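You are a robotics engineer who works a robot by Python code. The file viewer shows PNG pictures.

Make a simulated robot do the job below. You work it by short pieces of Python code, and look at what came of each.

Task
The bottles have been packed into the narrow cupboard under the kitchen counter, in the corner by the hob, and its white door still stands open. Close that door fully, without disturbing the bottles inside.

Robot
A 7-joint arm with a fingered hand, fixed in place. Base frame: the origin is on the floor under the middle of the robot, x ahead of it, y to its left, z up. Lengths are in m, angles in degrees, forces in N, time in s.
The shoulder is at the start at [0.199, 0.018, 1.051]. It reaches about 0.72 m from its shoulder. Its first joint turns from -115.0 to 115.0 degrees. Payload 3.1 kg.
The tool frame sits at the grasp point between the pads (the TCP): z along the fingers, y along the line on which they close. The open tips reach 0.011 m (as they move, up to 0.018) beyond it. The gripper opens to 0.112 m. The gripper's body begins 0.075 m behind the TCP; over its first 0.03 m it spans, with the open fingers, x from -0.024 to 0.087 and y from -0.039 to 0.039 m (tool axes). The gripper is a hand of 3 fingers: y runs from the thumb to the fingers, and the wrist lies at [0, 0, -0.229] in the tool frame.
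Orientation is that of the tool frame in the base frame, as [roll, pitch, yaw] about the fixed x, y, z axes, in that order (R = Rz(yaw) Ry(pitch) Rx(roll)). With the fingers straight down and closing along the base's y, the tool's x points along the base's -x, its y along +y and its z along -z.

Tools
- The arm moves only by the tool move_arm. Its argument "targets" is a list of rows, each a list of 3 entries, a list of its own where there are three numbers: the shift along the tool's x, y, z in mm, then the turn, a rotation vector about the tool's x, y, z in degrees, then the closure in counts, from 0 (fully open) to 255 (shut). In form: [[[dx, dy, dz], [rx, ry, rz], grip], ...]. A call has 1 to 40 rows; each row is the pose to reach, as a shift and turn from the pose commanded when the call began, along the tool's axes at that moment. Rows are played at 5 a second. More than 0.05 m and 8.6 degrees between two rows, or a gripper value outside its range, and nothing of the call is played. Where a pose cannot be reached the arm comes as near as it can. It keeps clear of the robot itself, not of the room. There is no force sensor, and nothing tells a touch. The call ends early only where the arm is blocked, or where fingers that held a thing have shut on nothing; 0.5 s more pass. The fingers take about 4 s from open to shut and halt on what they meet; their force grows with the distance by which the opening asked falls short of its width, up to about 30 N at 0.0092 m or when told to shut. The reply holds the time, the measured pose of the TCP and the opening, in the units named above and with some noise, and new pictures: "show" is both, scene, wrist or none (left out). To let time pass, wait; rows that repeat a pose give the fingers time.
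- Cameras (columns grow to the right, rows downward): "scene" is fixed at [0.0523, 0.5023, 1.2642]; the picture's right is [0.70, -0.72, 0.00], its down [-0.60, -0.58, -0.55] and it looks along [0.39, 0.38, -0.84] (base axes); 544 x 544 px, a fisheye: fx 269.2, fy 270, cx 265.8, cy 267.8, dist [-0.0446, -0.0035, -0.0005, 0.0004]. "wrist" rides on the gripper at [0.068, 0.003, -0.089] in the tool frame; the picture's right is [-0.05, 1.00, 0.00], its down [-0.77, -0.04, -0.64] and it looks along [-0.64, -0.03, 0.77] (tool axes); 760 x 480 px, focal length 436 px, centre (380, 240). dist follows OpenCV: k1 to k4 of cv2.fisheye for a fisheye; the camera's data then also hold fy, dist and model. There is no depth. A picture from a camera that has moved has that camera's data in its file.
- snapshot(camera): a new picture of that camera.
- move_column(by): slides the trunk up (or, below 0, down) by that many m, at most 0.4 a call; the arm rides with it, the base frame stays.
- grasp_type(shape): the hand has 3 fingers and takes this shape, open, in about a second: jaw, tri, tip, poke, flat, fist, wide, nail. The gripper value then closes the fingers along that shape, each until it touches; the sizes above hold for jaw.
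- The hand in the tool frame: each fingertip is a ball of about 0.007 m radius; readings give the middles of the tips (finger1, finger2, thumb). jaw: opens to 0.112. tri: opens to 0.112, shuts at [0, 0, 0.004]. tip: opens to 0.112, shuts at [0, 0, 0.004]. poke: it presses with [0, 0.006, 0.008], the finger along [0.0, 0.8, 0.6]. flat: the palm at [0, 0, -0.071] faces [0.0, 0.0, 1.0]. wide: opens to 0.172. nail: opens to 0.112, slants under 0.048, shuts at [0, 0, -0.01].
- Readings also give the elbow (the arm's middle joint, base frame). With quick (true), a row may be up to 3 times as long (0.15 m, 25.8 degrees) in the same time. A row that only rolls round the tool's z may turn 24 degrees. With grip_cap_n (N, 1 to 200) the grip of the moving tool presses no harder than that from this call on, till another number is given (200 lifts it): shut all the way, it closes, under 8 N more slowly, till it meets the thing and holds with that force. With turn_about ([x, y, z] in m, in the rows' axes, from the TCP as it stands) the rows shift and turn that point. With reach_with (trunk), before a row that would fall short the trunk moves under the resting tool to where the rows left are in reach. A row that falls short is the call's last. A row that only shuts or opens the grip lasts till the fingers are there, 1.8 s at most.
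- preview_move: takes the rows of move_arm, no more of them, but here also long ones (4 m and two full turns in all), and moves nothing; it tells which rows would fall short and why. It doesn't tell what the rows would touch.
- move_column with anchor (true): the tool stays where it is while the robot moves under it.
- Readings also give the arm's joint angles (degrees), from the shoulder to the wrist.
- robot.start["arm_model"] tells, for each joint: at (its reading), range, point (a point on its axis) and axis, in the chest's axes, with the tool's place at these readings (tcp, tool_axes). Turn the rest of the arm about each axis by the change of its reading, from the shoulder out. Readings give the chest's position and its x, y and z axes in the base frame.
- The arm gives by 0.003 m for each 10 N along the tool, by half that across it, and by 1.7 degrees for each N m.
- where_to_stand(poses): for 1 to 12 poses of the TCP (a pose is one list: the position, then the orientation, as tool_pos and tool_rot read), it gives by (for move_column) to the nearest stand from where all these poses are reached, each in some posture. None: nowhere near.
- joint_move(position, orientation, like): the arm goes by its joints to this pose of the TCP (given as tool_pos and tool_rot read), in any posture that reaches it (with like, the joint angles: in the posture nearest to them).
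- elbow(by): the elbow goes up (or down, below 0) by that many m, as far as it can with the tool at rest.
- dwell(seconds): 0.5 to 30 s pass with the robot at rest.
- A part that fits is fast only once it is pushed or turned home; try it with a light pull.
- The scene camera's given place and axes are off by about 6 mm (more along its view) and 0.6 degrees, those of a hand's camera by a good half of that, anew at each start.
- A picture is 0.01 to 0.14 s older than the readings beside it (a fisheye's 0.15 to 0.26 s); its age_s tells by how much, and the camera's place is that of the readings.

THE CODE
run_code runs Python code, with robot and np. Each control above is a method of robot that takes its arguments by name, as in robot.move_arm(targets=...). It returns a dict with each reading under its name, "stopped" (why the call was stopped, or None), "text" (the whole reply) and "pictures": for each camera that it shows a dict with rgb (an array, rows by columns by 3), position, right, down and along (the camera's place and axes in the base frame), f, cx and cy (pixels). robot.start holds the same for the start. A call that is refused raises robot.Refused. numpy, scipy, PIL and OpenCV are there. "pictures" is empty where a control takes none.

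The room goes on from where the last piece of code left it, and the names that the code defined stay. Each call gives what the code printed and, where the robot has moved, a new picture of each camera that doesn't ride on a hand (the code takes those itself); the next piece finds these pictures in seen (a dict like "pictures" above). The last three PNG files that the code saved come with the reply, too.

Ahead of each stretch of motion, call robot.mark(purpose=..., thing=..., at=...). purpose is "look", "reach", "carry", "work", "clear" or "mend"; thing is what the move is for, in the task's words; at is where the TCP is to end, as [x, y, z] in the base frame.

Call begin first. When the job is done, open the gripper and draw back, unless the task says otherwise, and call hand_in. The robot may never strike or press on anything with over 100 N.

Request:
begin()

```text
The code runs in /workdir/runs/start0.
clock: 0.0
tool_pos: [0.3127, 0.1919, 0.9069]
tool_rot: [-179.9, -0.1, 180.0]
opening: 0.1121
shape: jaw
fingertips: [[0.0101, 0.0618, 0.0045], [-0.0096, 0.0619, 0.005], [0.0005, -0.0633, 0.0041]]
joint angles: [-7.5, -49.5, 3.8, 141.6, 0.1, 34.5, -33.2]
elbow: [0.2251, 0.059, 1.3045]
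trunk travel left (down, up): [-0.648, 0.342]
chest position: [0.0014, 0.002, 1.0712]
chest axes: [[1.0, 0.0, -0.001], [0.0, 1.0, -0.0018], [0.001, 0.0018, 1.0]]
at 0 s; pictures: scene
```

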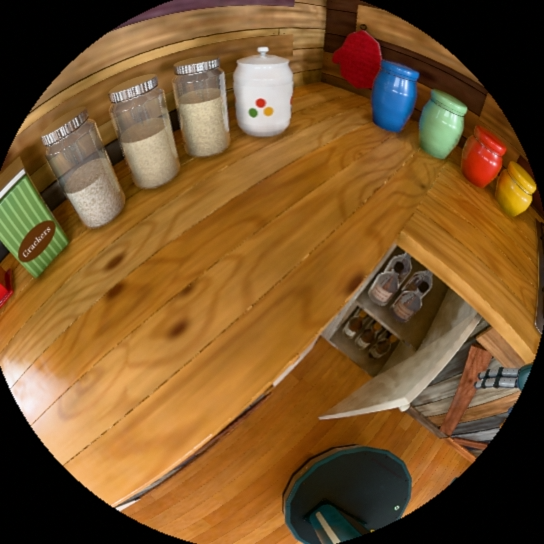

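```python
from PIL import Image
import cv2
print({k:v for k,v in robot.start.items() if k not in('pictures',)})
s=robot.snapshot(camera='scene'); w=robot.snapshot(camera='wrist')
S=s['pictures']['scene']; W=w['pictures']['wrist']
for P in (S,W): print({k:v for k,v in P.items() if k!='rgb'})
Image.fromarray(S['rgb']).resize((1088,1088),Image.LANCZOS).save('s.png')
Image.fromarray(W['rgb']).save('w.png')
Image.fromarray(S['rgb'][220:500,290:544]).resize((1016,1120),Image.BICUBIC).save('sz.png')
```

```text
{'stopped': None, 'text': 'clock: 0.0\ntool_pos: [0.3127, 0.1919, 0.9069]\ntool_rot: [-179.9, -0.1, 180.0]\nopening: 0.1121\nshape: jaw\nfingertips: [[0.0101, 0.0618, 0.0045], [-0.0096, 0.0619, 0.005], [0.0005, -0.0633, 0.0041]]\njoint angles: [-7.5, -49.5, 3.8, 141.6, 0.1, 34.5, -33.2]\nelbow: [0.2251, 0.059, 1.3045]\ntrunk travel left (down, up): [-0.648, 0.342]\nchest position: [0.0014, 0.002, 1.0712]\nchest axes: [[1.0, 0.0, -0.001], [0.0, 1.0, -0.0018], [0.001, 0.0018, 1.0]]', 'clock': 0.0, 'tool_pos': [0.3127, 0.1919, 0.9069], 'tool_rot': [-179.9, -0.1, 180.0], 'opening': 0.1121, 'shape': 'jaw', 'fingertips': [[0.0101, 0.0618, 0.0045], [-0.0096, 0.0619, 0.005], [0.0005, -0.0633, 0.0041]], 'joint angles': [-7.5, -49.5, 3.8, 141.6, 0.1, 34.5, -33.2], 'elbow': [0.2251, 0.059, 1.3045], 'trunk travel left (down, up)': [-0.648, 0.342], 'chest position': [0.0014, 0.002, 1.0712], 'chest axes': [[1.0, 0.0, -0.001], [0.0, 1.0, -0.0018], [0.001, 0.0018, 1.0]], 'arm_model': {'at': [-7.46, -49.47, 3.83, 141.61, 0.09, 34.53, -33.15], 'range': [[-112.0, 112.0], [-135.0, 135.0], [-18.0, 155.0], [2.0, 147.0], [-164.0, 164.0], [-115.0, 115.0], [-172.0, 172.0]], 'point': [[0.059, -0.0018, -0.0998], [0.1978, 0.0163, -0.0197], [0.1978, 0.0162, 0.0003], [0.2243, 0.0569, 0.2332], [0.2619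, 0.1146, 0.1924], [0.3098, 0.1883, 0.0653], [0.3098, 0.1885, -0.0047]], 'axis': [[0.001, 0.0018, -1.0], [0.001, 0.0018, -1.0], [-0.838, 0.5457, 0.0002], [-0.838, 0.5457, 0.0002], [0.3103, 0.4768, -0.8224], [-0.8373, 0.5468, 0.0011], [0.0004, 0.0026, -1.0]], 'slides': [False, False, False, False, False, False, False], 'tcp': [0.3099, 0.1889, -0.1634], 'tool_axes': [[-1.0, -0.0001, -0.0004], [-0.0001, 1.0, 0.0026], [0.0004, 0.0026, -1.0]]}}
{'position': array([0.0523, 0.5023, 1.2642]), 'right': array([ 0.697 , -0.7171,  0.    ]), 'down': array([-0.5994, -0.5826, -0.549 ]), 'along': array([ 0.3937,  0.3826, -0.8358]), 'f': 269.2, 'cx': 265.8, 'cy': 267.8, 'fy': 270.0, 'dist': array([-0.0446, -0.0035, -0.0005,  0.0004]), 'model': 'fisheye', 'age_s': 0.185}
{'position': array([0.2421, 0.1958, 0.9956]), 'right': array([ 0.046 ,  0.9989, -0.0014]), 'down': array([ 0.7727, -0.0347,  0.6339]), 'along': array([ 0.6332, -0.0303, -0.7735]), 'f': 436.1, 'cx': 380.0, 'cy': 240.0, 'age_s': 0.035}
at 0 s; pictures: s.png, w.png, sz.png
```

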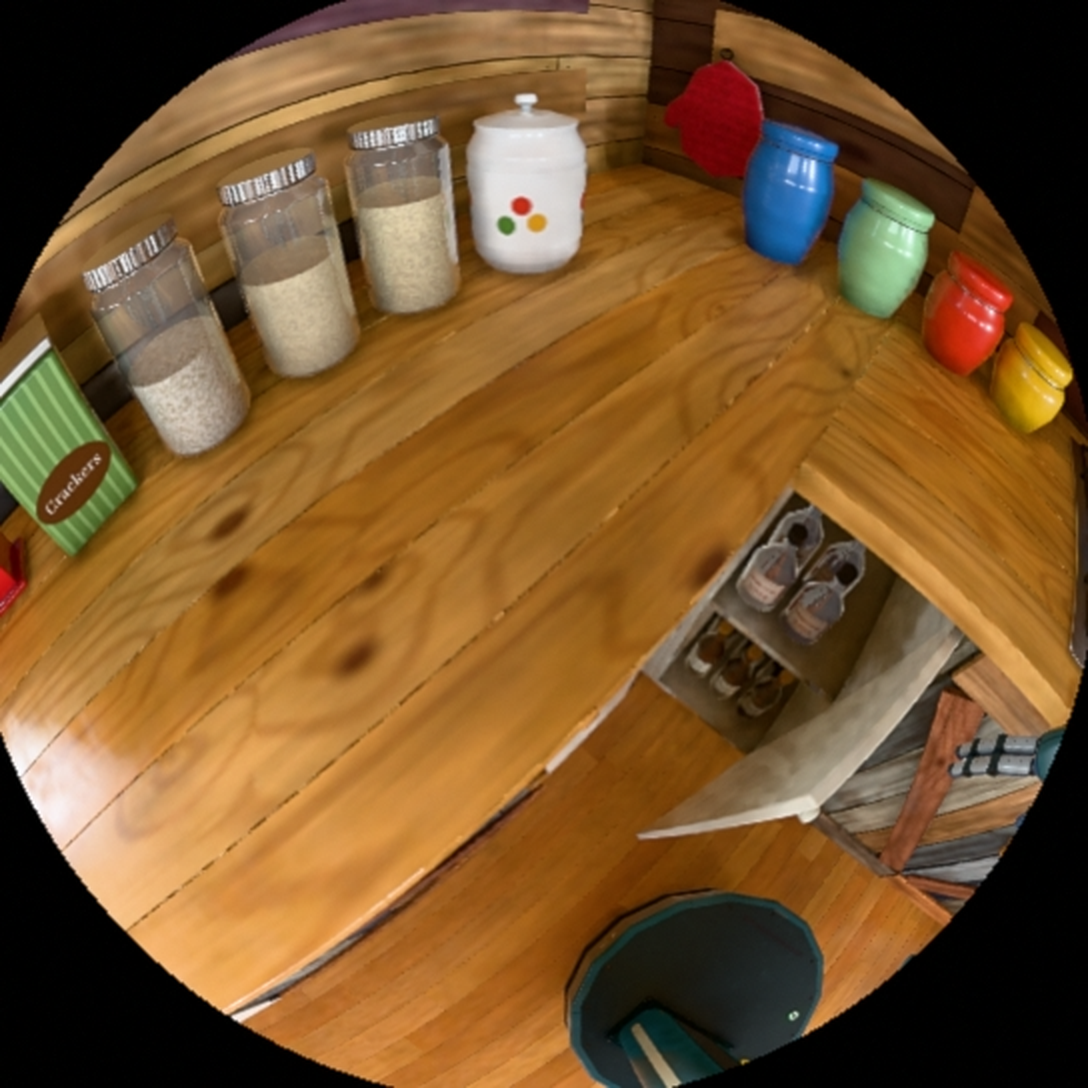

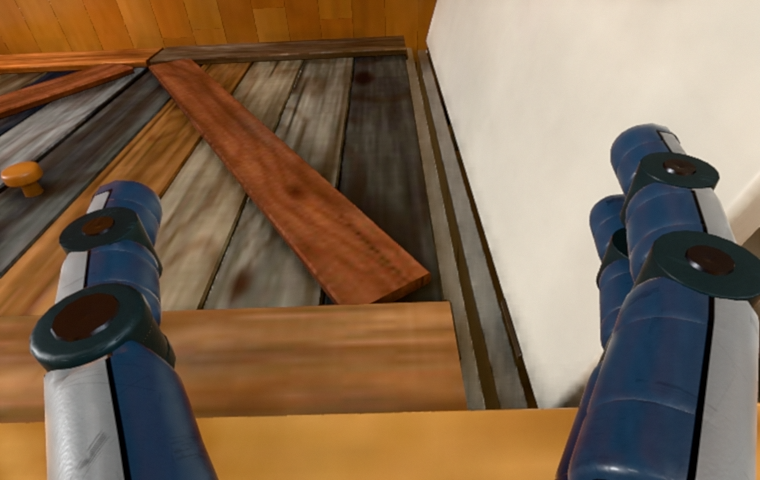

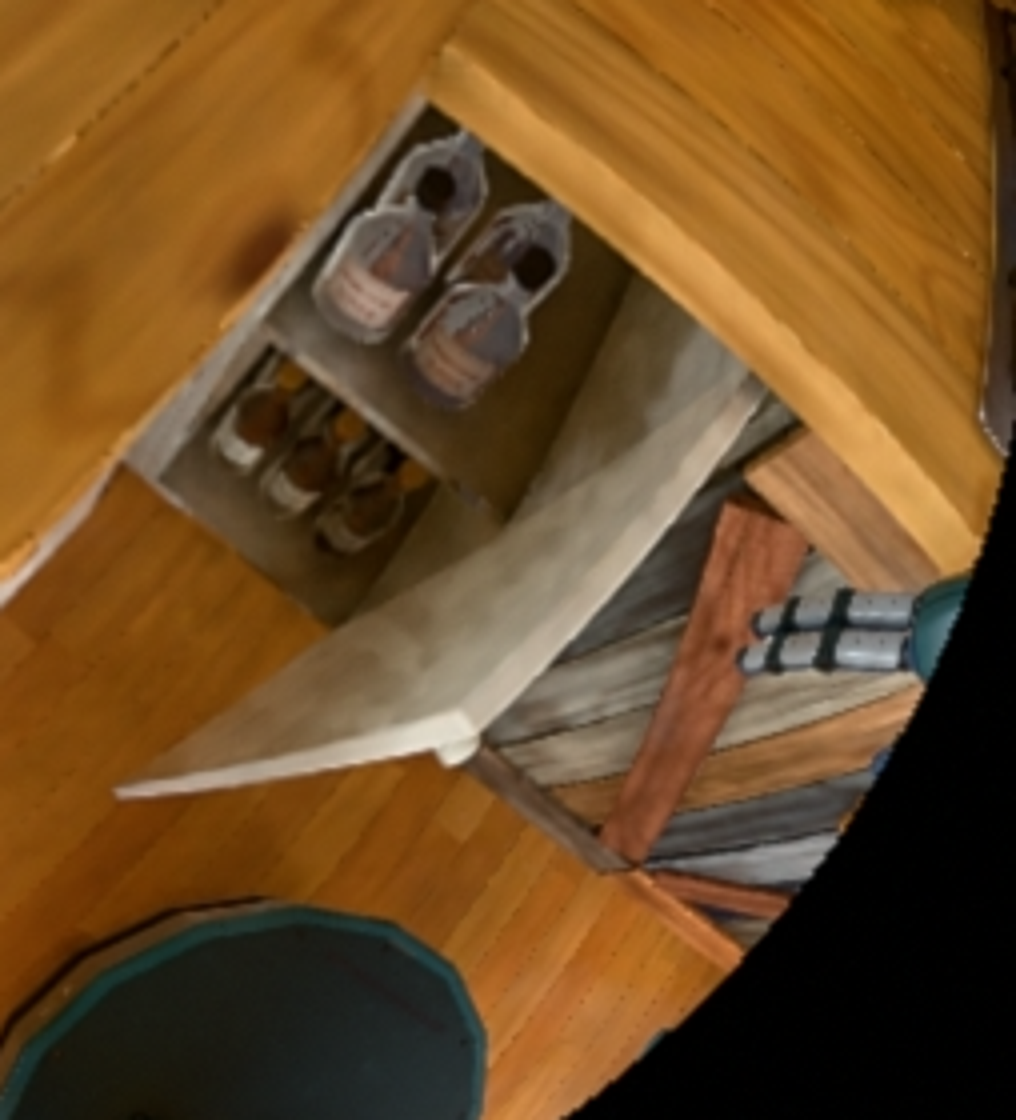

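```python
def ray(P,u,v):
    if P.get('model')=='fisheye':
        K=np.array([[P['f'],0,P['cx']],[0,P['fy'],P['cy']],[0,0,1]])
        x=(u-P['cx'])/P['f']; y=(v-P['cy'])/P['fy']; td=np.hypot(x,y); t=td; k=P['dist']
        for i in range(30): t=td/(1+k[0]*t**2+k[1]*t**4+k[2]*t**6+k[3]*t**8)
        d=np.array([np.sin(t)*x/td,np.sin(t)*y/td,np.cos(t)])
    else:
        d=np.array([(u-P['cx'])/P['f'],(v-P['cy'])/P['f'],1.])
    r=d[0]*np.array(P['right'])+d[1]*np.array(P['down'])+d[2]*np.array(P['along'])
    return r/np.linalg.norm(r)
def hit(P,u,v,ax,val):
    r=ray(P,u,v); o=np.array(P['position']); return o+r*(val-o[ax])/r[ax]
def proj(P,X):
    X=np.asarray(X,float)-np.array(P['position'])
    x=X@np.array(P['right']); y=X@np.array(P['down']); z=X@np.array(P['along'])
    if P.get('model')=='fisheye':
        r=np.hypot(x,y); t=np.arctan2(r,z); k=P['dist']; td=t*(1+k[0]*t**2+k[1]*t**4+k[2]*t**6+k[3]*t**8)
        return np.stack([P['cx']+P['f']*td*x/r,P['cy']+P['fy']*td*y/r],-1)
    return np.stack([P['cx']+P['f']*x/z,P['cy']+P['f']*y/z],-1)
np.set_printoptions(precision=4,suppress=True)
def z2(u,v): return 290+(u+.5)/4-.5,220+(v+.5)/4-.5
for n,p in dict(botfree=(118,795),topfree_in=(462,713),topfree_out=(480,735),tophinge_in=(748,378),tophinge_out=(765,392),knob=(455,755),cornerL=(125,462),cabfloorL=(160,485),cabfloorR=(330,628),ctr_corner_top=(447,42),ctr_corner_bot=(428,95),floorR=(740,968),floorM=(615,872),ctrR_top=(980,535),ctrR_bot=(950,575),f1=(757,622),f2=(745,660)).items():
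    print(n,[hit(S,*z2(*p),2,z)[:2] for z in (0,0.05,0.8,0.85,0.9)])
for n,p in dict(hingebot=(427,50),hingetop=(537,405),floor1=(405,37),floor2=(0,55),ctr1=(0,422),ctr2=(577,407),knob=(22,172)).items():
    print(n,ray(W,*p),[hit(W,*p,2,z)[:2] for z in (0,0.05,0.8,0.85,0.9)])
# top-down at z
def top(P,z,x0=-0.1,x1=0.8,y0=-0.1,y1=0.8,n=900):
    xs=np.linspace(x1,x0,n); ys=np.linspace(y1,y0,n)
    X,Y=np.meshgrid(xs,ys,indexing='ij'); uv=proj(P,np.stack([X,Y,np.full_like(X,z)],-1)).astype(np.float32)
    im=cv2.remap(P['rgb'],uv[...,0],uv[...,1],cv2.INTER_CUBIC)
    for t in np.arange(-1,1.01,0.1):
        r=int(round((x1-t)/(x1-x0)*(n-1))); c=int(round((y1-t)/(y1-y0)*(n-1)))
        cv2.line(im,(0,r),(n,r),(0,255,255),1); cv2.line(im,(c,0),(c,n),(0,255,255),1)
        cv2.putText(im,'x%.1f'%t,(2,r-2),0,0.45,(255,255,255)); cv2.putText(im,'y%.1f'%t,(c+2,12),0,0.45,(255,255,255))
    return im
Image.fromarray(top(S,0.87)).save('t.png')
```

```text
botfree [array([0.2285, 0.3332]), array([0.2215, 0.3399]), array([0.117 , 0.4402]), array([0.11  , 0.4469]), array([0.1031, 0.4536])]
topfree_in [array([0.5764, 0.0324]), array([0.5557, 0.051 ]), array([0.2447, 0.3298]), array([0.224 , 0.3484]), array([0.2033, 0.3669])]
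topfree_out [array([ 0.5683, -0.0098]), array([0.5479, 0.0105]), array([0.2418, 0.3143]), array([0.2214, 0.3345]), array([0.201 , 0.3548])]
tophinge_in [array([ 1.3588, -0.1758]), array([ 1.3071, -0.1489]), array([0.532 , 0.2533]), array([0.4803, 0.2801]), array([0.4287, 0.307 ])]
tophinge_out [array([ 1.3627, -0.2228]), array([ 1.3109, -0.1941]), array([0.5335, 0.2361]), array([0.4816, 0.2647]), array([0.4298, 0.2934])]
knob [array([0.5263, 0.0059]), array([0.5075, 0.0255]), array([0.2263, 0.32  ]), array([0.2076, 0.3397]), array([0.1888, 0.3593])]
cornerL [array([0.5518, 0.6037]), array([0.532 , 0.5997]), array([0.2357, 0.5396]), array([0.2159, 0.5355]), array([0.1962, 0.5315])]
cabfloorL [array([0.558 , 0.5504]), array([0.538 , 0.5485]), array([0.238, 0.52 ]), array([0.218 , 0.5181]), array([0.198 , 0.5162])]
cabfloorR [array([0.5542, 0.2589]), array([0.5343, 0.2685]), array([0.2366, 0.4129]), array([0.2167, 0.4226]), array([0.1969, 0.4322])]
ctr_corner_top [array([1.5361, 0.6191]), array([1.4774, 0.6145]), array([0.5971, 0.5452]), array([0.5384, 0.5406]), array([0.4798, 0.5359])]
ctr_corner_bot [array([1.3927, 0.5925]), array([1.3397, 0.5889]), array([0.5445, 0.5354]), array([0.4915, 0.5318]), array([0.4385, 0.5283])]
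floorR [array([ 0.5309, -0.7128]), array([ 0.512 , -0.6647]), array([0.228 , 0.0561]), array([0.2091, 0.1042]), array([0.1902, 0.1523])]
floorM [array([ 0.5339, -0.3411]), array([ 0.5148, -0.3078]), array([0.2291, 0.1926]), array([0.2101, 0.226 ]), array([0.191 , 0.2593])]
ctrR_top [array([ 1.5376, -0.9761]), array([ 1.4789, -0.9176]), array([ 0.5977, -0.0405]), array([0.5389, 0.0179]), array([0.4802, 0.0764])]
ctrR_bot [array([ 1.3888, -0.889 ]), array([ 1.336, -0.834]), array([ 0.5431, -0.0086]), array([0.4902, 0.0465]), array([0.4373, 0.1015])]
f1 [array([ 0.99  , -0.3797]), array([ 0.9529, -0.3448]), array([0.3966, 0.1784]), array([0.3595, 0.2133]), array([0.3224, 0.2482])]
f2 [array([ 0.9231, -0.3867]), array([ 0.8887, -0.3515]), array([0.3721, 0.1759]), array([0.3376, 0.211 ]), array([0.3032, 0.2462])]
hingebot [ 0.2751  0.0844 -0.9577] [array([0.528 , 0.2835]), array([0.5137, 0.2791]), array([0.2983, 0.213 ]), array([0.2839, 0.2086]), array([0.2696, 0.2042])]
hingetop [ 0.835   0.2803 -0.4735] [array([1.9981, 0.7851]), array([1.9099, 0.7555]), array([0.5871, 0.3116]), array([0.4989, 0.282 ]), array([0.4107, 0.2524])]
floor1 [ 0.25    0.039  -0.9675] [array([0.4994, 0.236 ]), array([0.4865, 0.234 ]), array([0.2926, 0.2037]), array([0.2797, 0.2017]), array([0.2668, 0.1997])]
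floor2 [ 0.1905 -0.6362 -0.7476] [array([ 0.4958, -0.6514]), array([ 0.4831, -0.6088]), array([0.2919, 0.0294]), array([0.2792, 0.0719]), array([0.2665, 0.1145])]
ctr1 [ 0.6584 -0.6581 -0.3651] [array([ 2.0375, -1.5988]), array([ 1.9473, -1.5086]), array([ 0.5948, -0.1568]), array([ 0.5047, -0.0666]), array([0.4145, 0.0235])]
ctr2 [ 0.8173  0.3507 -0.4572] [array([2.0218, 0.9596]), array([1.9324, 0.9212]), array([0.5917, 0.3459]), array([0.5024, 0.3075]), array([0.413 , 0.2691])]
knob [ 0.3644 -0.6483 -0.6685] [array([ 0.7849, -0.7698]), array([ 0.7576, -0.7213]), array([0.3487, 0.0061]), array([0.3215, 0.0546]), array([0.2942, 0.1031])]
at 0 s; pictures: t.png
```

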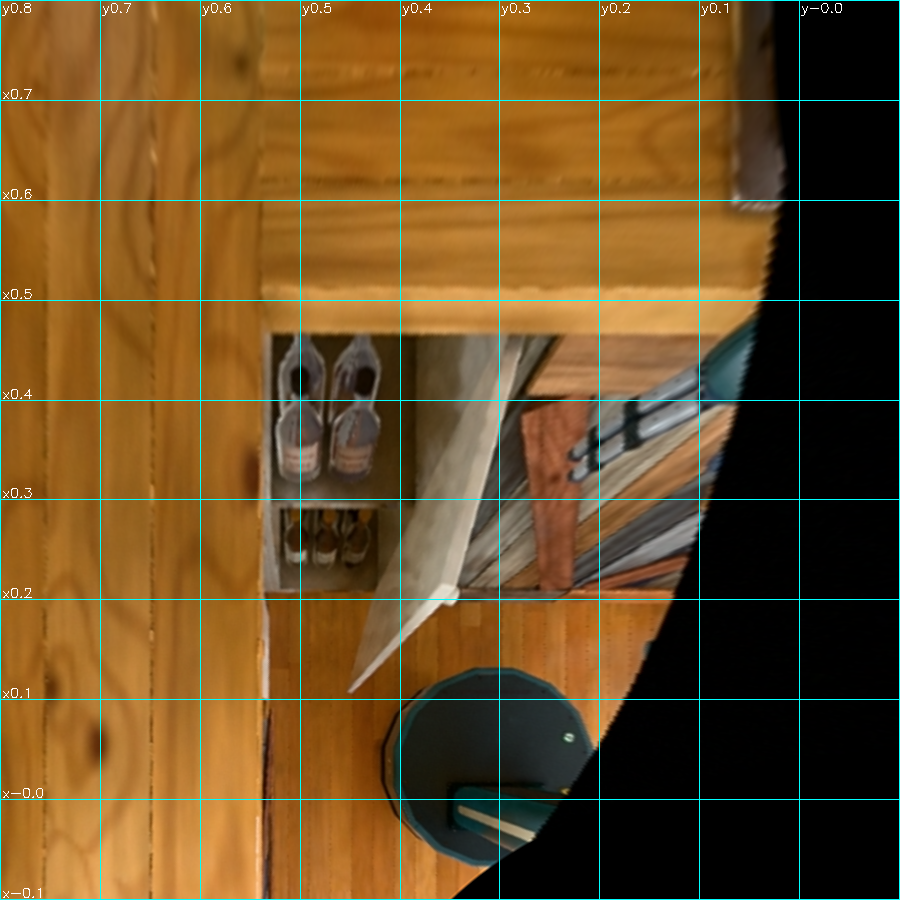

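```python
from scipy.spatial.transform import Rotation as Rot, Slerp
H=np.array([0.513,0.272])
def dvec(th): t=np.radians(th); return np.array([-np.sin(t),np.cos(t),0]),np.array([np.cos(t),np.sin(t),0])
def plane_view(P,th,off=0,H=H,r0=-0.05,r1=0.36,z0=0.4,z1=0.92,s=2000):
    d,n=dvec(th); rs=np.arange(r1,r0,-1/s); zs=np.arange(z1,z0,-1/s)
    Z,R=np.meshgrid(zs,rs,indexing='ij')
    X=np.array([H[0],H[1],0])+R[...,None]*d-off*n+Z[...,None]*np.array([0,0,1.])
    uv=proj(P,X).astype(np.float32); im=cv2.remap(P['rgb'],uv[...,0],uv[...,1],cv2.INTER_CUBIC)
    for t in np.arange(-1,1.01,0.05):
        r=int(round((z1-t)*s)); c=int(round((r1-t)*s))
        cv2.line(im,(0,r),(15,r),(0,255,255),1); cv2.line(im,(c,0),(c,15),(0,255,255),1)
        cv2.putText(im,'%.2f'%t,(16,r+4),0,0.45,(0,255,255)); cv2.putText(im,'%.2f'%t,(c-12,28),0,0.45,(0,255,255))
    return im
Image.fromarray(np.hstack([plane_view(S,77.7),plane_view(W,77.7,off=-0.008)])).save('p.png')
Image.fromarray(S['rgb'][375:425,380:430]).resize((900,900),Image.BICUBIC).save('k.png')
Image.fromarray(W['rgb'][::-1,::-1][:, :400]).resize((1000,1200),Image.BICUBIC).save('w.png')
```

```text
at 0 s; pictures: p.png, k.png, w.png
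```

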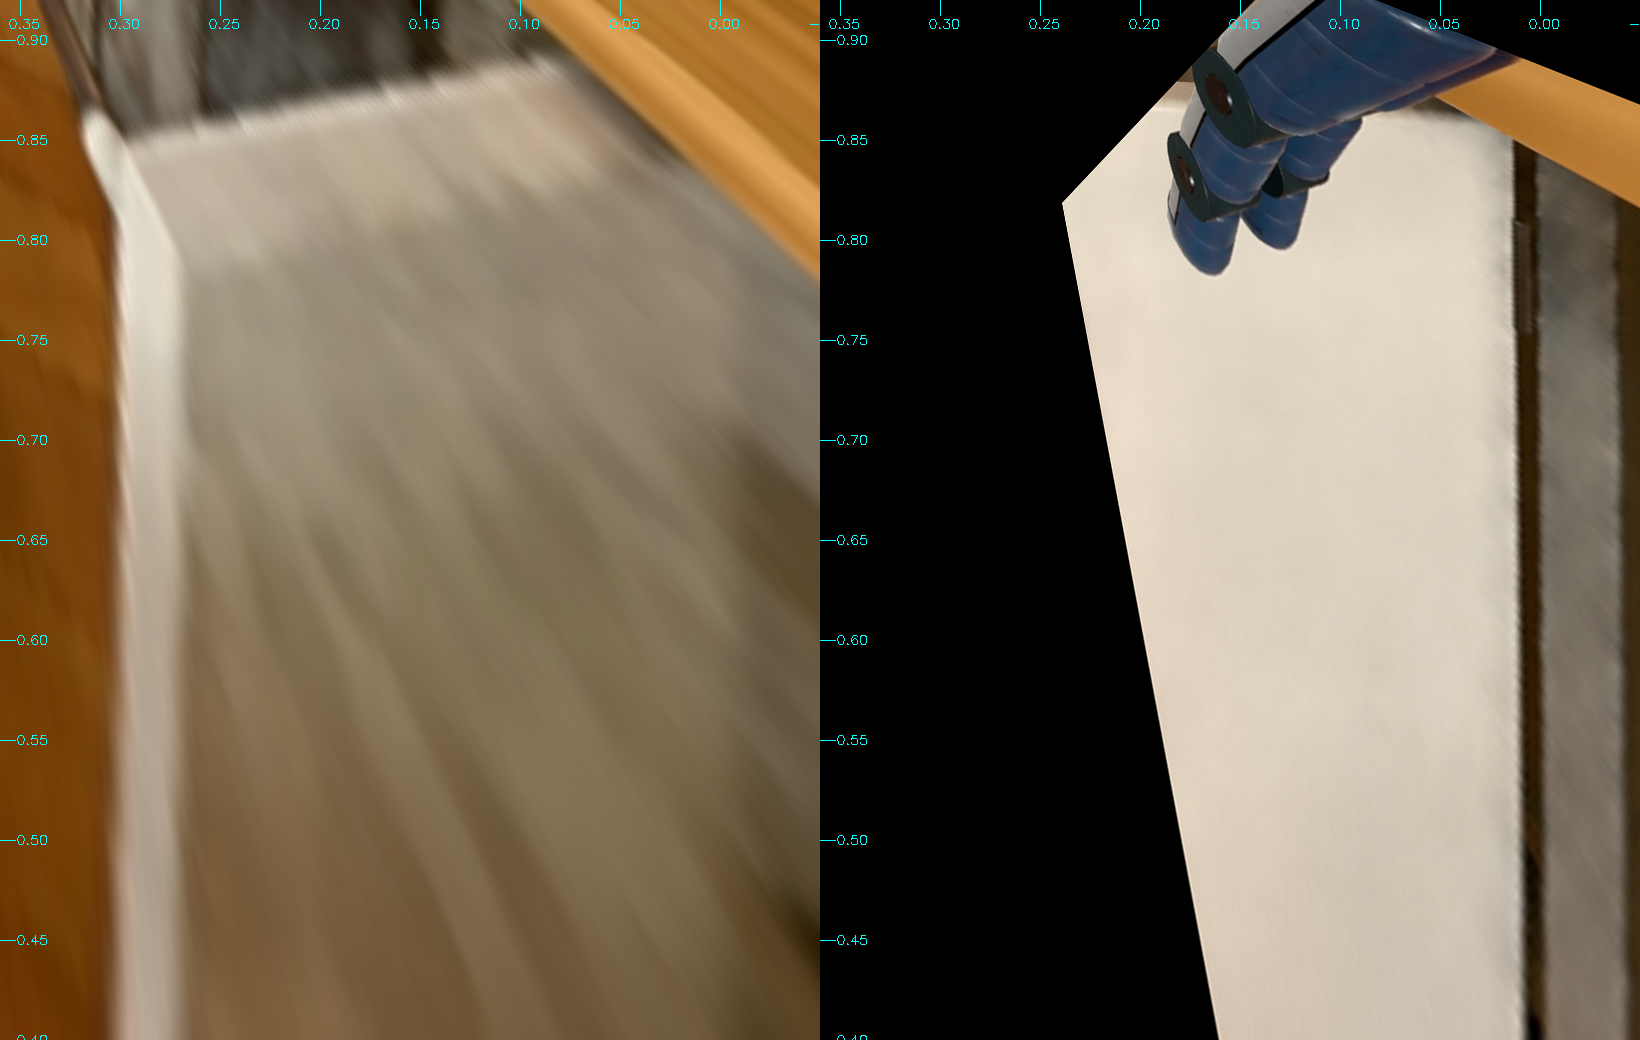

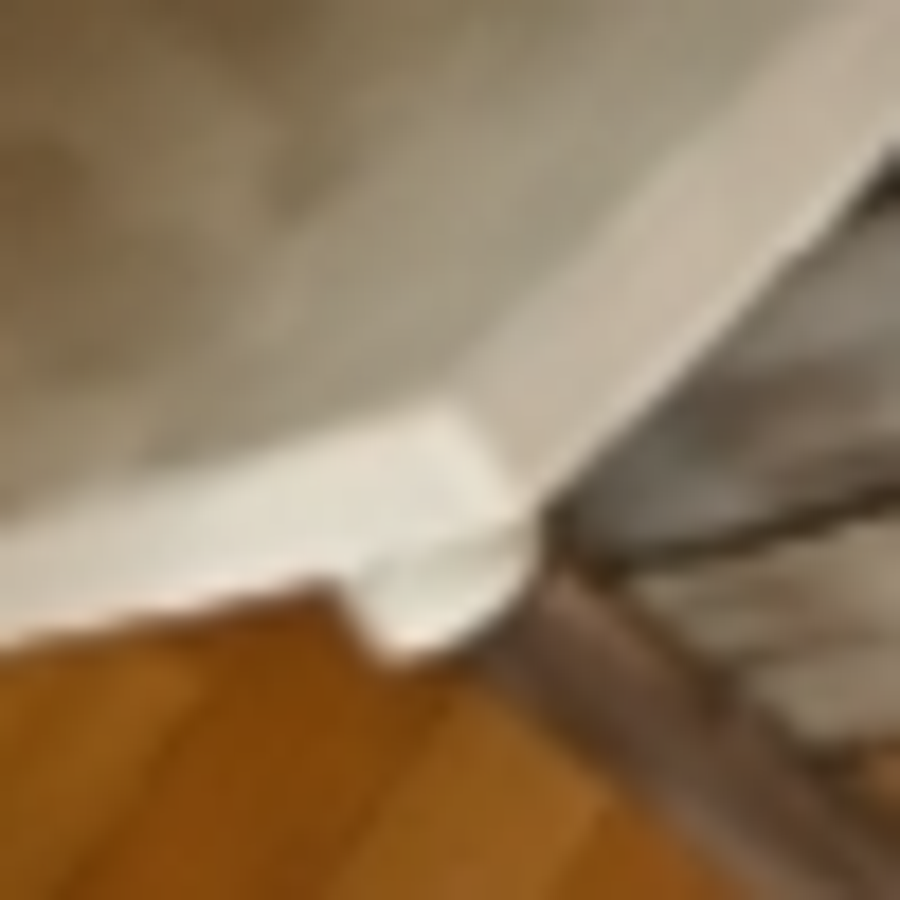

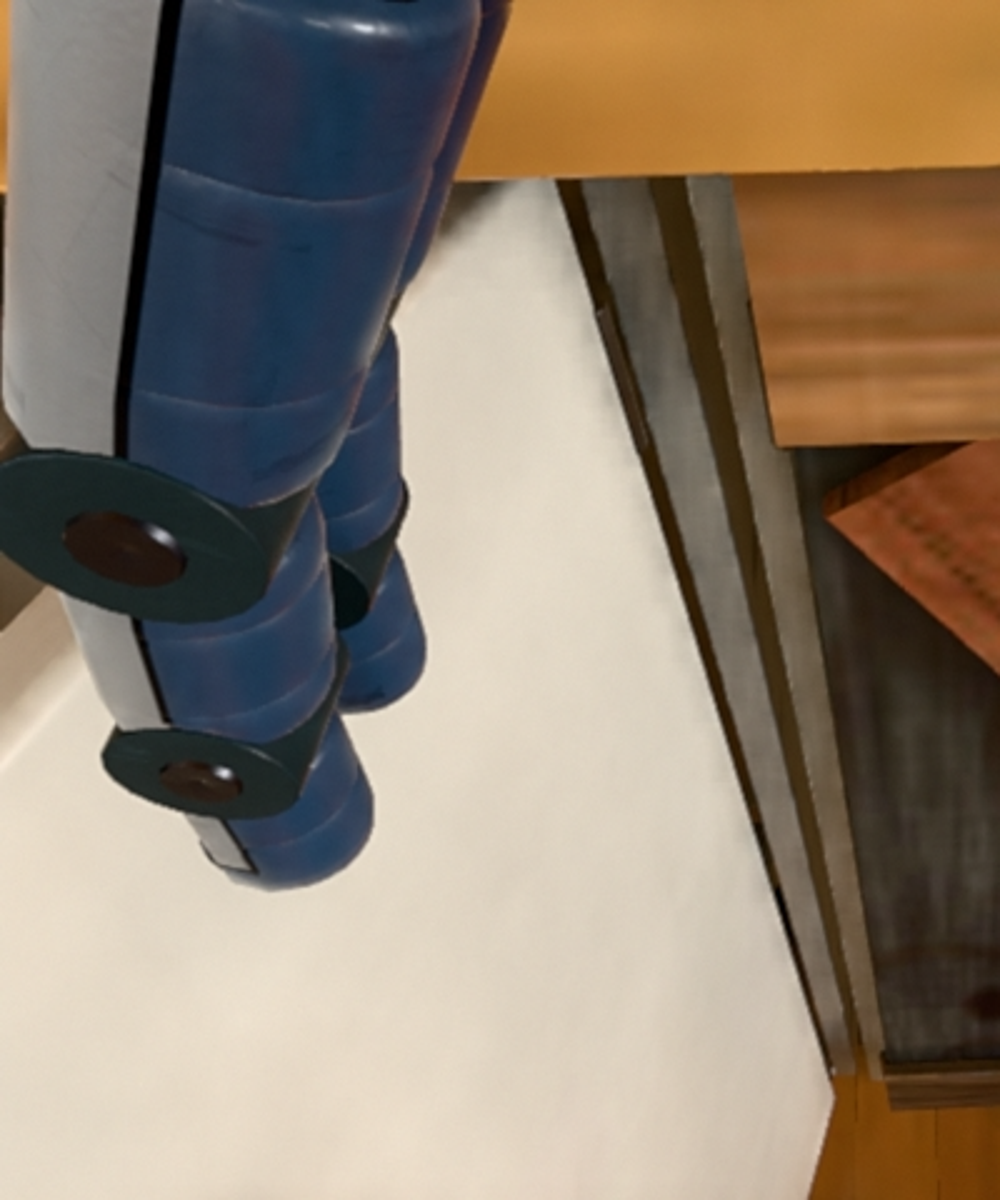

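```python
def Rtool(az,el):
    a,e=np.radians([az,el]); z=np.array([np.cos(e)*np.cos(a),np.cos(e)*np.sin(a),-np.sin(e)]); y=np.array([-np.sin(a),np.cos(a),0])
    return Rot.from_matrix(np.stack([np.cross(y,z),y,z],1))
def rows(p0,R0,poses,g=255):
    return [[(R0.inv().apply(p-p0)*1000).round(2).tolist(),np.degrees((R0.inv()*R).as_rotvec()).round(3).tolist(),g] for p,R in poses]
H=np.array([0.513,0.275])
def push_pose(th,off=0.016,r=0.19,z=0.75):
    d,n=dvec(th); p=np.array([H[0],H[1],z])+r*d-off*n
    return p,Rtool(22+(58-22)*th/78,42)
cp=np.array(robot.start['tool_pos']); cR=Rot.from_euler('xyz',robot.start['tool_rot'],degrees=True)
pre=push_pose(78,off=0.04)
print(pre[0],pre[1].as_euler('xyz',degrees=True))
N=16
sl=Slerp([0,1],Rot.concatenate([cR,pre[1]]))
ctrl=np.array([0.305,0.205,0.775])
app=[]
for i in range(1,N+1):
    t=i/N; s=0.5*t+0.5*(3*t*t-2*t**3)
    app.append(((1-s)**2*cp+2*s*(1-s)*ctrl+s*s*pre[0],sl(s)))
arc=[push_pose(t) for t in np.linspace(78,0,18)]
print(robot.preview_move(targets=rows(cp,cR,app+arc))['text'])
for p,R in app[3::4]+arc[::4]+arc[-1:]: print(p,p+R.apply([0,0,-0.229]))
```

```text
[0.3188 0.2754 0.75  ] [ 180.   48. -122.]
every row is in reach
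fingertips at the last pose, as now bent (base frame): [[0.469, 0.521, 0.74], [0.482, 0.526, 0.755], [0.522, 0.407, 0.748]]
[0.3105 0.1996 0.8577] [0.2775 0.1771 1.0832]
[0.3104 0.2193 0.8017] [0.2402 0.1543 1.0098]
[0.3141 0.2491 0.7646] [0.2249 0.1367 0.943 ]
[0.3188 0.2754 0.75  ] [0.2287 0.1311 0.9032]
[0.3238 0.2989 0.75  ] [0.2336 0.1545 0.9032]
[0.341  0.3572 0.75  ] [0.2305 0.2277 0.9032]
[0.3756 0.4072 0.75  ] [0.2473 0.2954 0.9032]
[0.4242 0.4437 0.75  ] [0.2808 0.3521 0.9032]
[0.4819 0.4631 0.75  ] [0.3265 0.3936 0.9032]
[0.497 0.465 0.75 ] [0.3392 0.4012 0.9032]
at 0 s; pictures: scene
```

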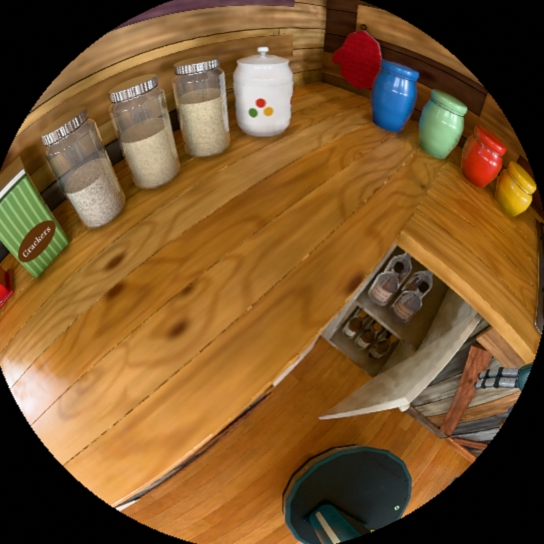

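```python
S0,W0=S,W
robot.mark(purpose='reach',thing='white cupboard door',at=pre[0].round(3).tolist())
r=robot.move_arm(targets=rows(cp,cR,app),grip_cap_n=15,show='both')
print(r['text'])
W1=r['pictures']['wrist']; S1=r['pictures']['scene']
Image.fromarray(W1['rgb'][::-1,::-1]).save('w.png')
Image.fromarray(S1['rgb'][220:500,290:544]).resize((1016,1120),Image.BICUBIC).save('sz.png')
```

```text
clock: 4.7
tool_pos: [0.3176, 0.2759, 0.7494]
tool_rot: [-179.9, 48.1, -122.1]
opening: 0.0
shape: jaw
fingertips: [[0.0094, 0.0033, 0.0052], [-0.0101, 0.0033, 0.0049], [0.0003, -0.0055, 0.0039]]
joint angles: [44.6, -118.5, 66.9, 119.2, -165.0, 54.1, 92.0]
elbow: [0.223, 0.1239, 1.1336]
joints allow a turn about the tool's z of: [80.0, -270.0]
trunk travel left (down, up): [-0.648, 0.342]
chest position: [0.0011, 0.0015, 1.0711]
chest axes: [[1.0, 0.0, -0.0006], [0.0, 1.0, -0.0014], [0.0006, 0.0014, 1.0]]
at 5 s; pictures: scene, w.png, sz.png
```

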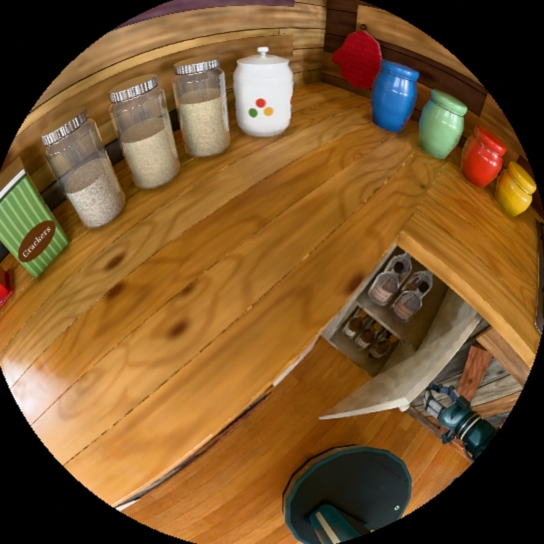

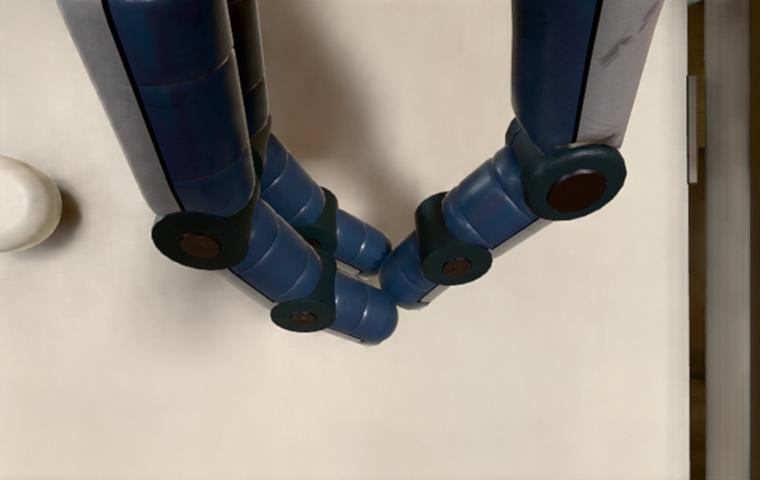

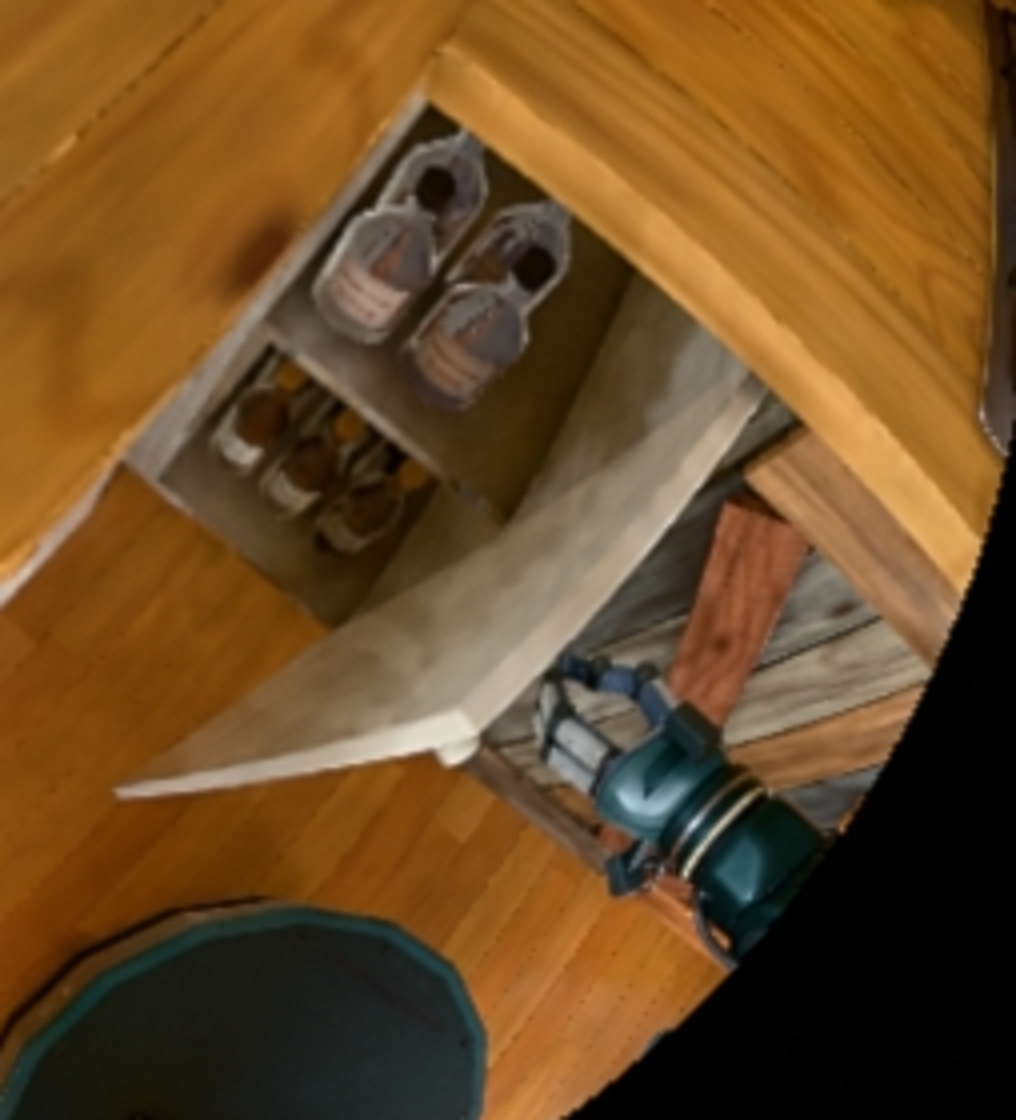

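```python
cp,cR=pre
def tri(obs):
    A=np.zeros((3,3));b=np.zeros(3)
    for P,(u,v) in obs:
        d=ray(P,u,v);M=np.eye(3)-np.outer(d,d);A+=M;b+=M@np.array(P['position'])
    X=np.linalg.solve(A,b); return X,[np.round(proj(P,X)-uv,1) for P,uv in obs]
print(tri([(W0,(518.1,354.5)),(W1,(68,403))]))
print(tri([(W0,(501.3,300.5)),(W1,(67,296))]))
print('knob',tri([(S0,z2(455,745)),(W1,(755,276))]))
for th in (78,77,76,75,74): print(th,proj(S0,np.array([.513,.275,.85])+.3*dvec(th)[0]),z2(480,735))
print(robot.preview_move(targets=rows(cp,cR,arc))['text'])
a=Image.fromarray(W0['rgb'][::-1,::-1][60:210,200:350]).resize((750,750),Image.BICUBIC)
b=Image.fromarray(W1['rgb'][::-1,::-1][50:200,610:760]).resize((750,750),Image.BICUBIC)
Image.fromarray(np.hstack([a,b])).save('h.png')
```

```text
(array([0.4878, 0.2727, 0.8209]), [array([-4.4,  1.2]), array([ 7.7, -1.7])])
(array([0.4887, 0.2725, 0.7719]), [array([-3.5,  1. ]), array([ 6.9, -0.7])])
knob (array([0.2411, 0.3104, 0.7667]), [array([-0.5,  0.7]), array([-9.2,  2.4])])
78 [408.0071 403.3742] (409.625, 403.375)
77 [406.392  401.2729] (409.625, 403.375)
76 [404.7971 399.1204] (409.625, 403.375)
75 [403.2235 396.918 ] (409.625, 403.375)
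74 [401.6722 394.6675] (409.625, 403.375)
every row is in reach
fingertips at the last pose, as now bent (base frame): [[0.492, 0.467, 0.74], [0.505, 0.472, 0.755], [0.501, 0.46, 0.748]]
at 5 s; pictures: scene, h.png
```

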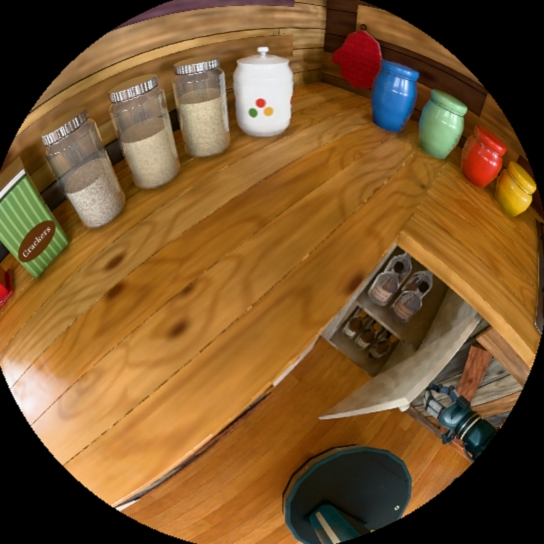

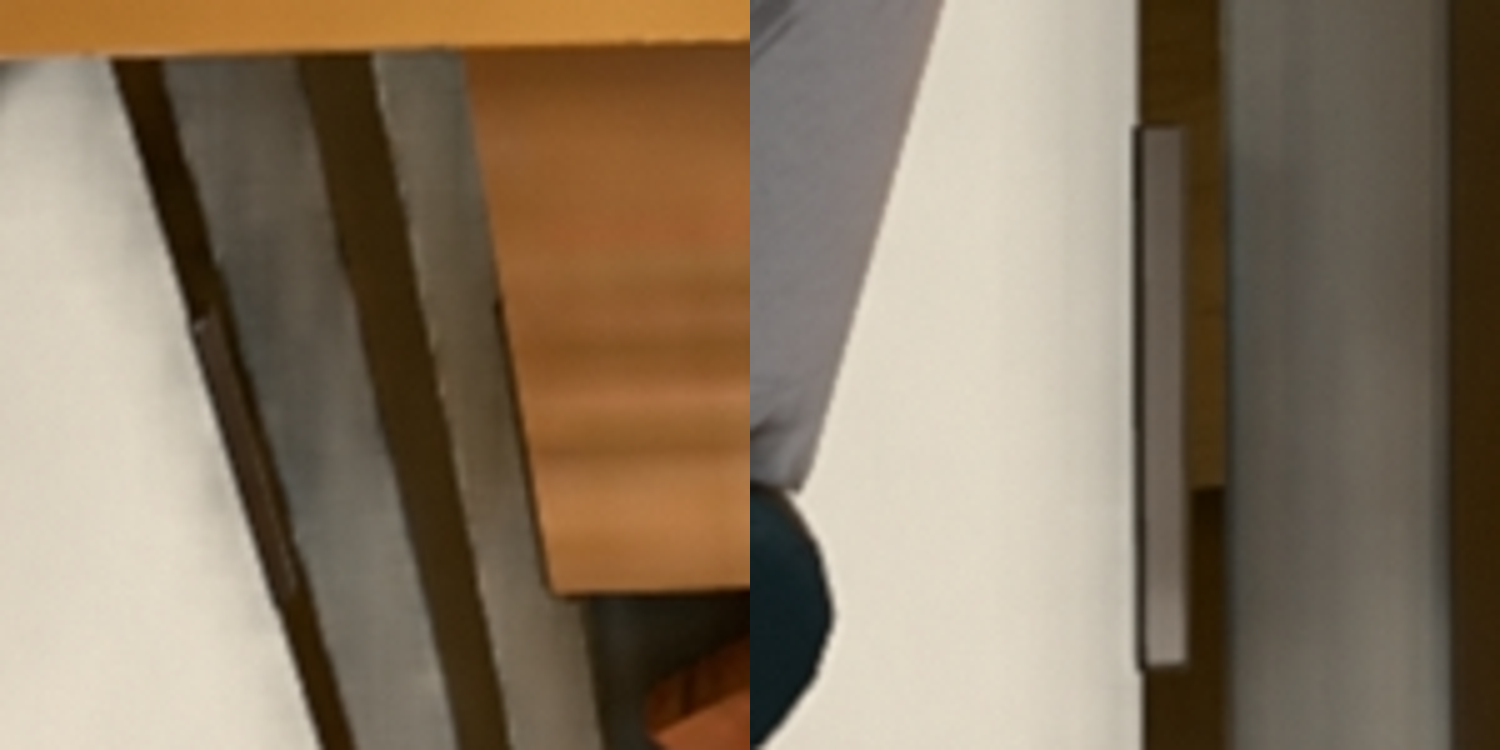

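```python
w=robot.snapshot(camera='wrist'); W1b=w['pictures']['wrist']; print(w['text'])
for P in (W1,W1b): print({k:v for k,v in P.items() if k!='rgb'})
Image.fromarray(np.hstack([np.array(Image.fromarray(P['rgb'][::-1,::-1][0:250,610:760]).resize((600,1000),Image.BICUBIC)) for P in (W1,W1b)])).save('h.png')
Image.fromarray(W0['rgb'][::-1,::-1]).resize((1520,960),Image.BICUBIC).save('w.png')
```

```text
taken
{'position': array([0.254 , 0.183 , 0.7594]), 'right': array([-0.8278,  0.56  ,  0.0338]), 'down': array([0.0513, 0.0156, 0.9985]), 'along': array([ 0.5586,  0.8284, -0.0417]), 'f': 436.1, 'cx': 380.0, 'cy': 240.0, 'age_s': 0.041}
{'position': array([0.254 , 0.183 , 0.7594]), 'right': array([-0.8278,  0.56  ,  0.0338]), 'down': array([0.0513, 0.0156, 0.9985]), 'along': array([ 0.5586,  0.8284, -0.0417]), 'f': 436.1, 'cx': 380.0, 'cy': 240.0, 'age_s': 0.041}
at 5 s; pictures: h.png, w.png
```

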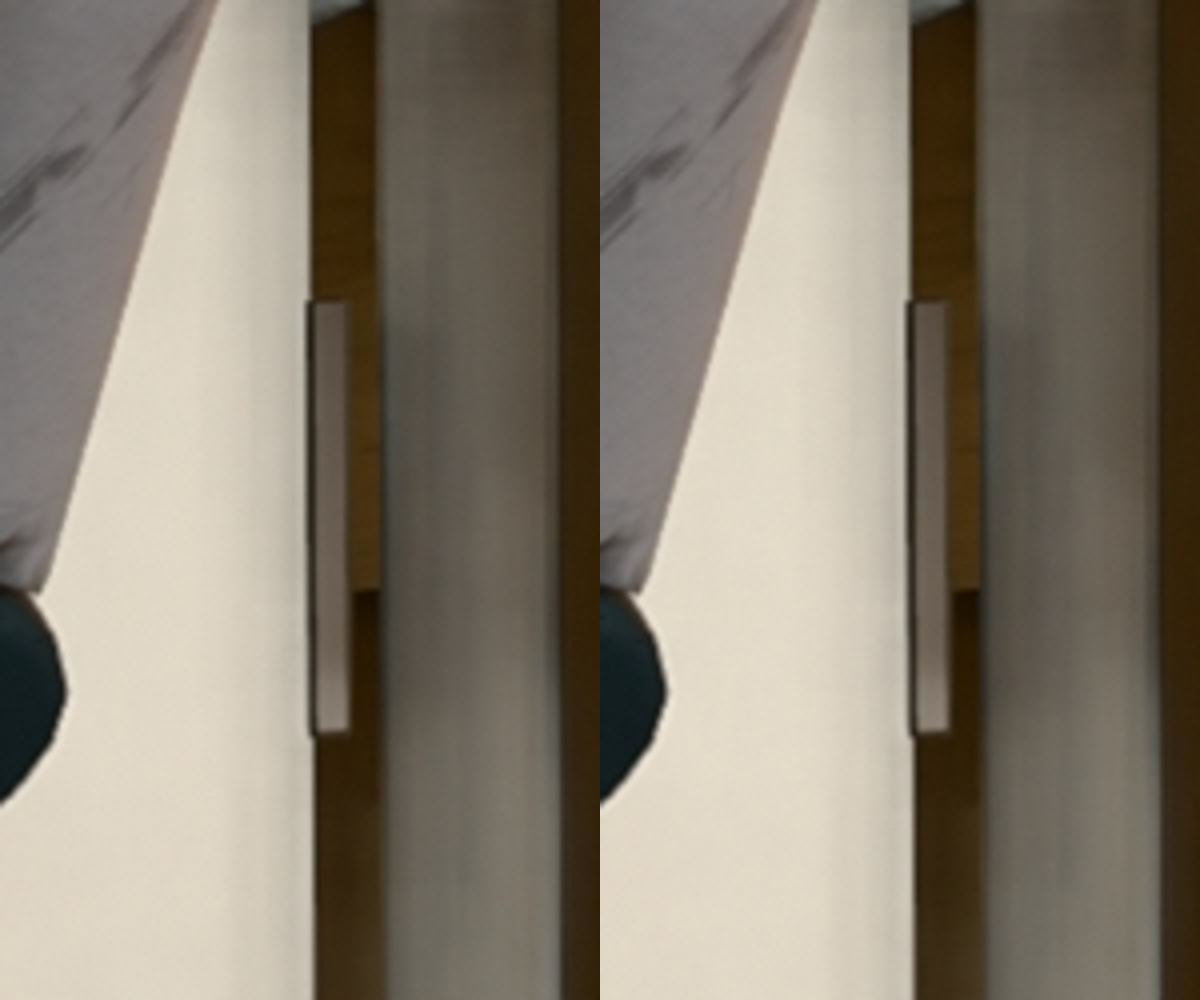

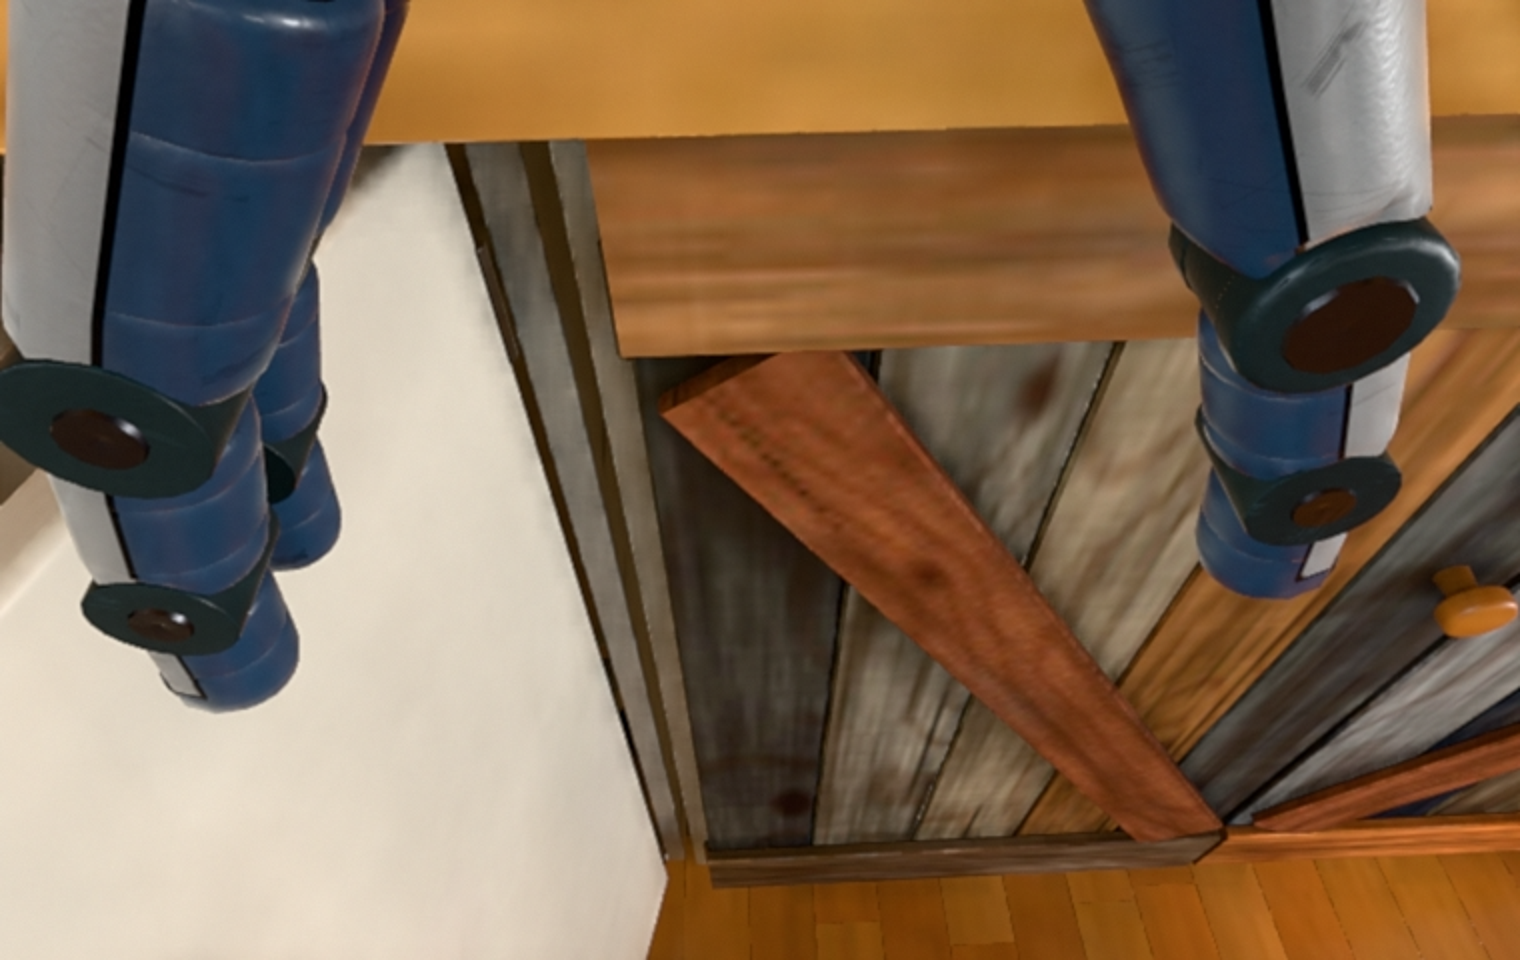

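```python
H=np.array([0.497,0.275])
def pp(th): return push_pose(th,off=0.014,r=0.19-0.015*min(th,80)/80)
N=22
arc=[]
for i in range(1,N+1):
    t=i/N; s=0.4*t+0.6*(3*t*t-2*t**3)
    th=85+(12-85)*s
    p,R=pp(th); arc.append((p,Rtool(58+(24-58)*s,42)))
print(arc[0][0],cp,arc[-1][0])
robot.mark(purpose='work',thing='white cupboard door',at=arc[-1][0].round(3).tolist())
r=robot.move_arm(targets=rows(cp,cR,arc),show='both'); cp,cR=arc[-1]
print(r['text'])
W2=r['pictures']['wrist']; S2=r['pictures']['scene']; r2=r
Image.fromarray(W2['rgb'][::-1,::-1]).save('w.png')
Image.fromarray(S2['rgb'][220:500,290:544]).resize((1016,1120),Image.BICUBIC).save('sz.png')
Image.fromarray(top(S2,0.85,0.15,0.6,0.15,0.6)).save('t.png')
```

```text
[0.3215 0.2812 0.75  ] [0.3188 0.2754 0.75  ] [0.4443 0.4557 0.75  ]
clock: 10.2
tool_pos: [0.4428, 0.4556, 0.7503]
tool_rot: [179.8, 48.2, -156.3]
opening: 0.0
shape: jaw
fingertips: [[0.0098, 0.0016, 0.0047], [-0.0099, 0.0011, 0.0042], [-0.0002, -0.0059, 0.0036]]
joint angles: [-10.2, -66.0, 76.9, 75.7, -99.6, 37.0, 53.0]
elbow: [0.2569, 0.2544, 1.0898]
joints allow a turn about the tool's z of: [170.0, -250.0]
trunk travel left (down, up): [-0.648, 0.342]
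chest position: [0.0, 0.0036, 1.0695]
chest axes: [[1.0, 0.0, -0.0011], [0.0, 1.0, -0.0029], [0.0011, 0.0029, 1.0]]
at 10 s; pictures: scene, w.png, sz.png, t.png
```

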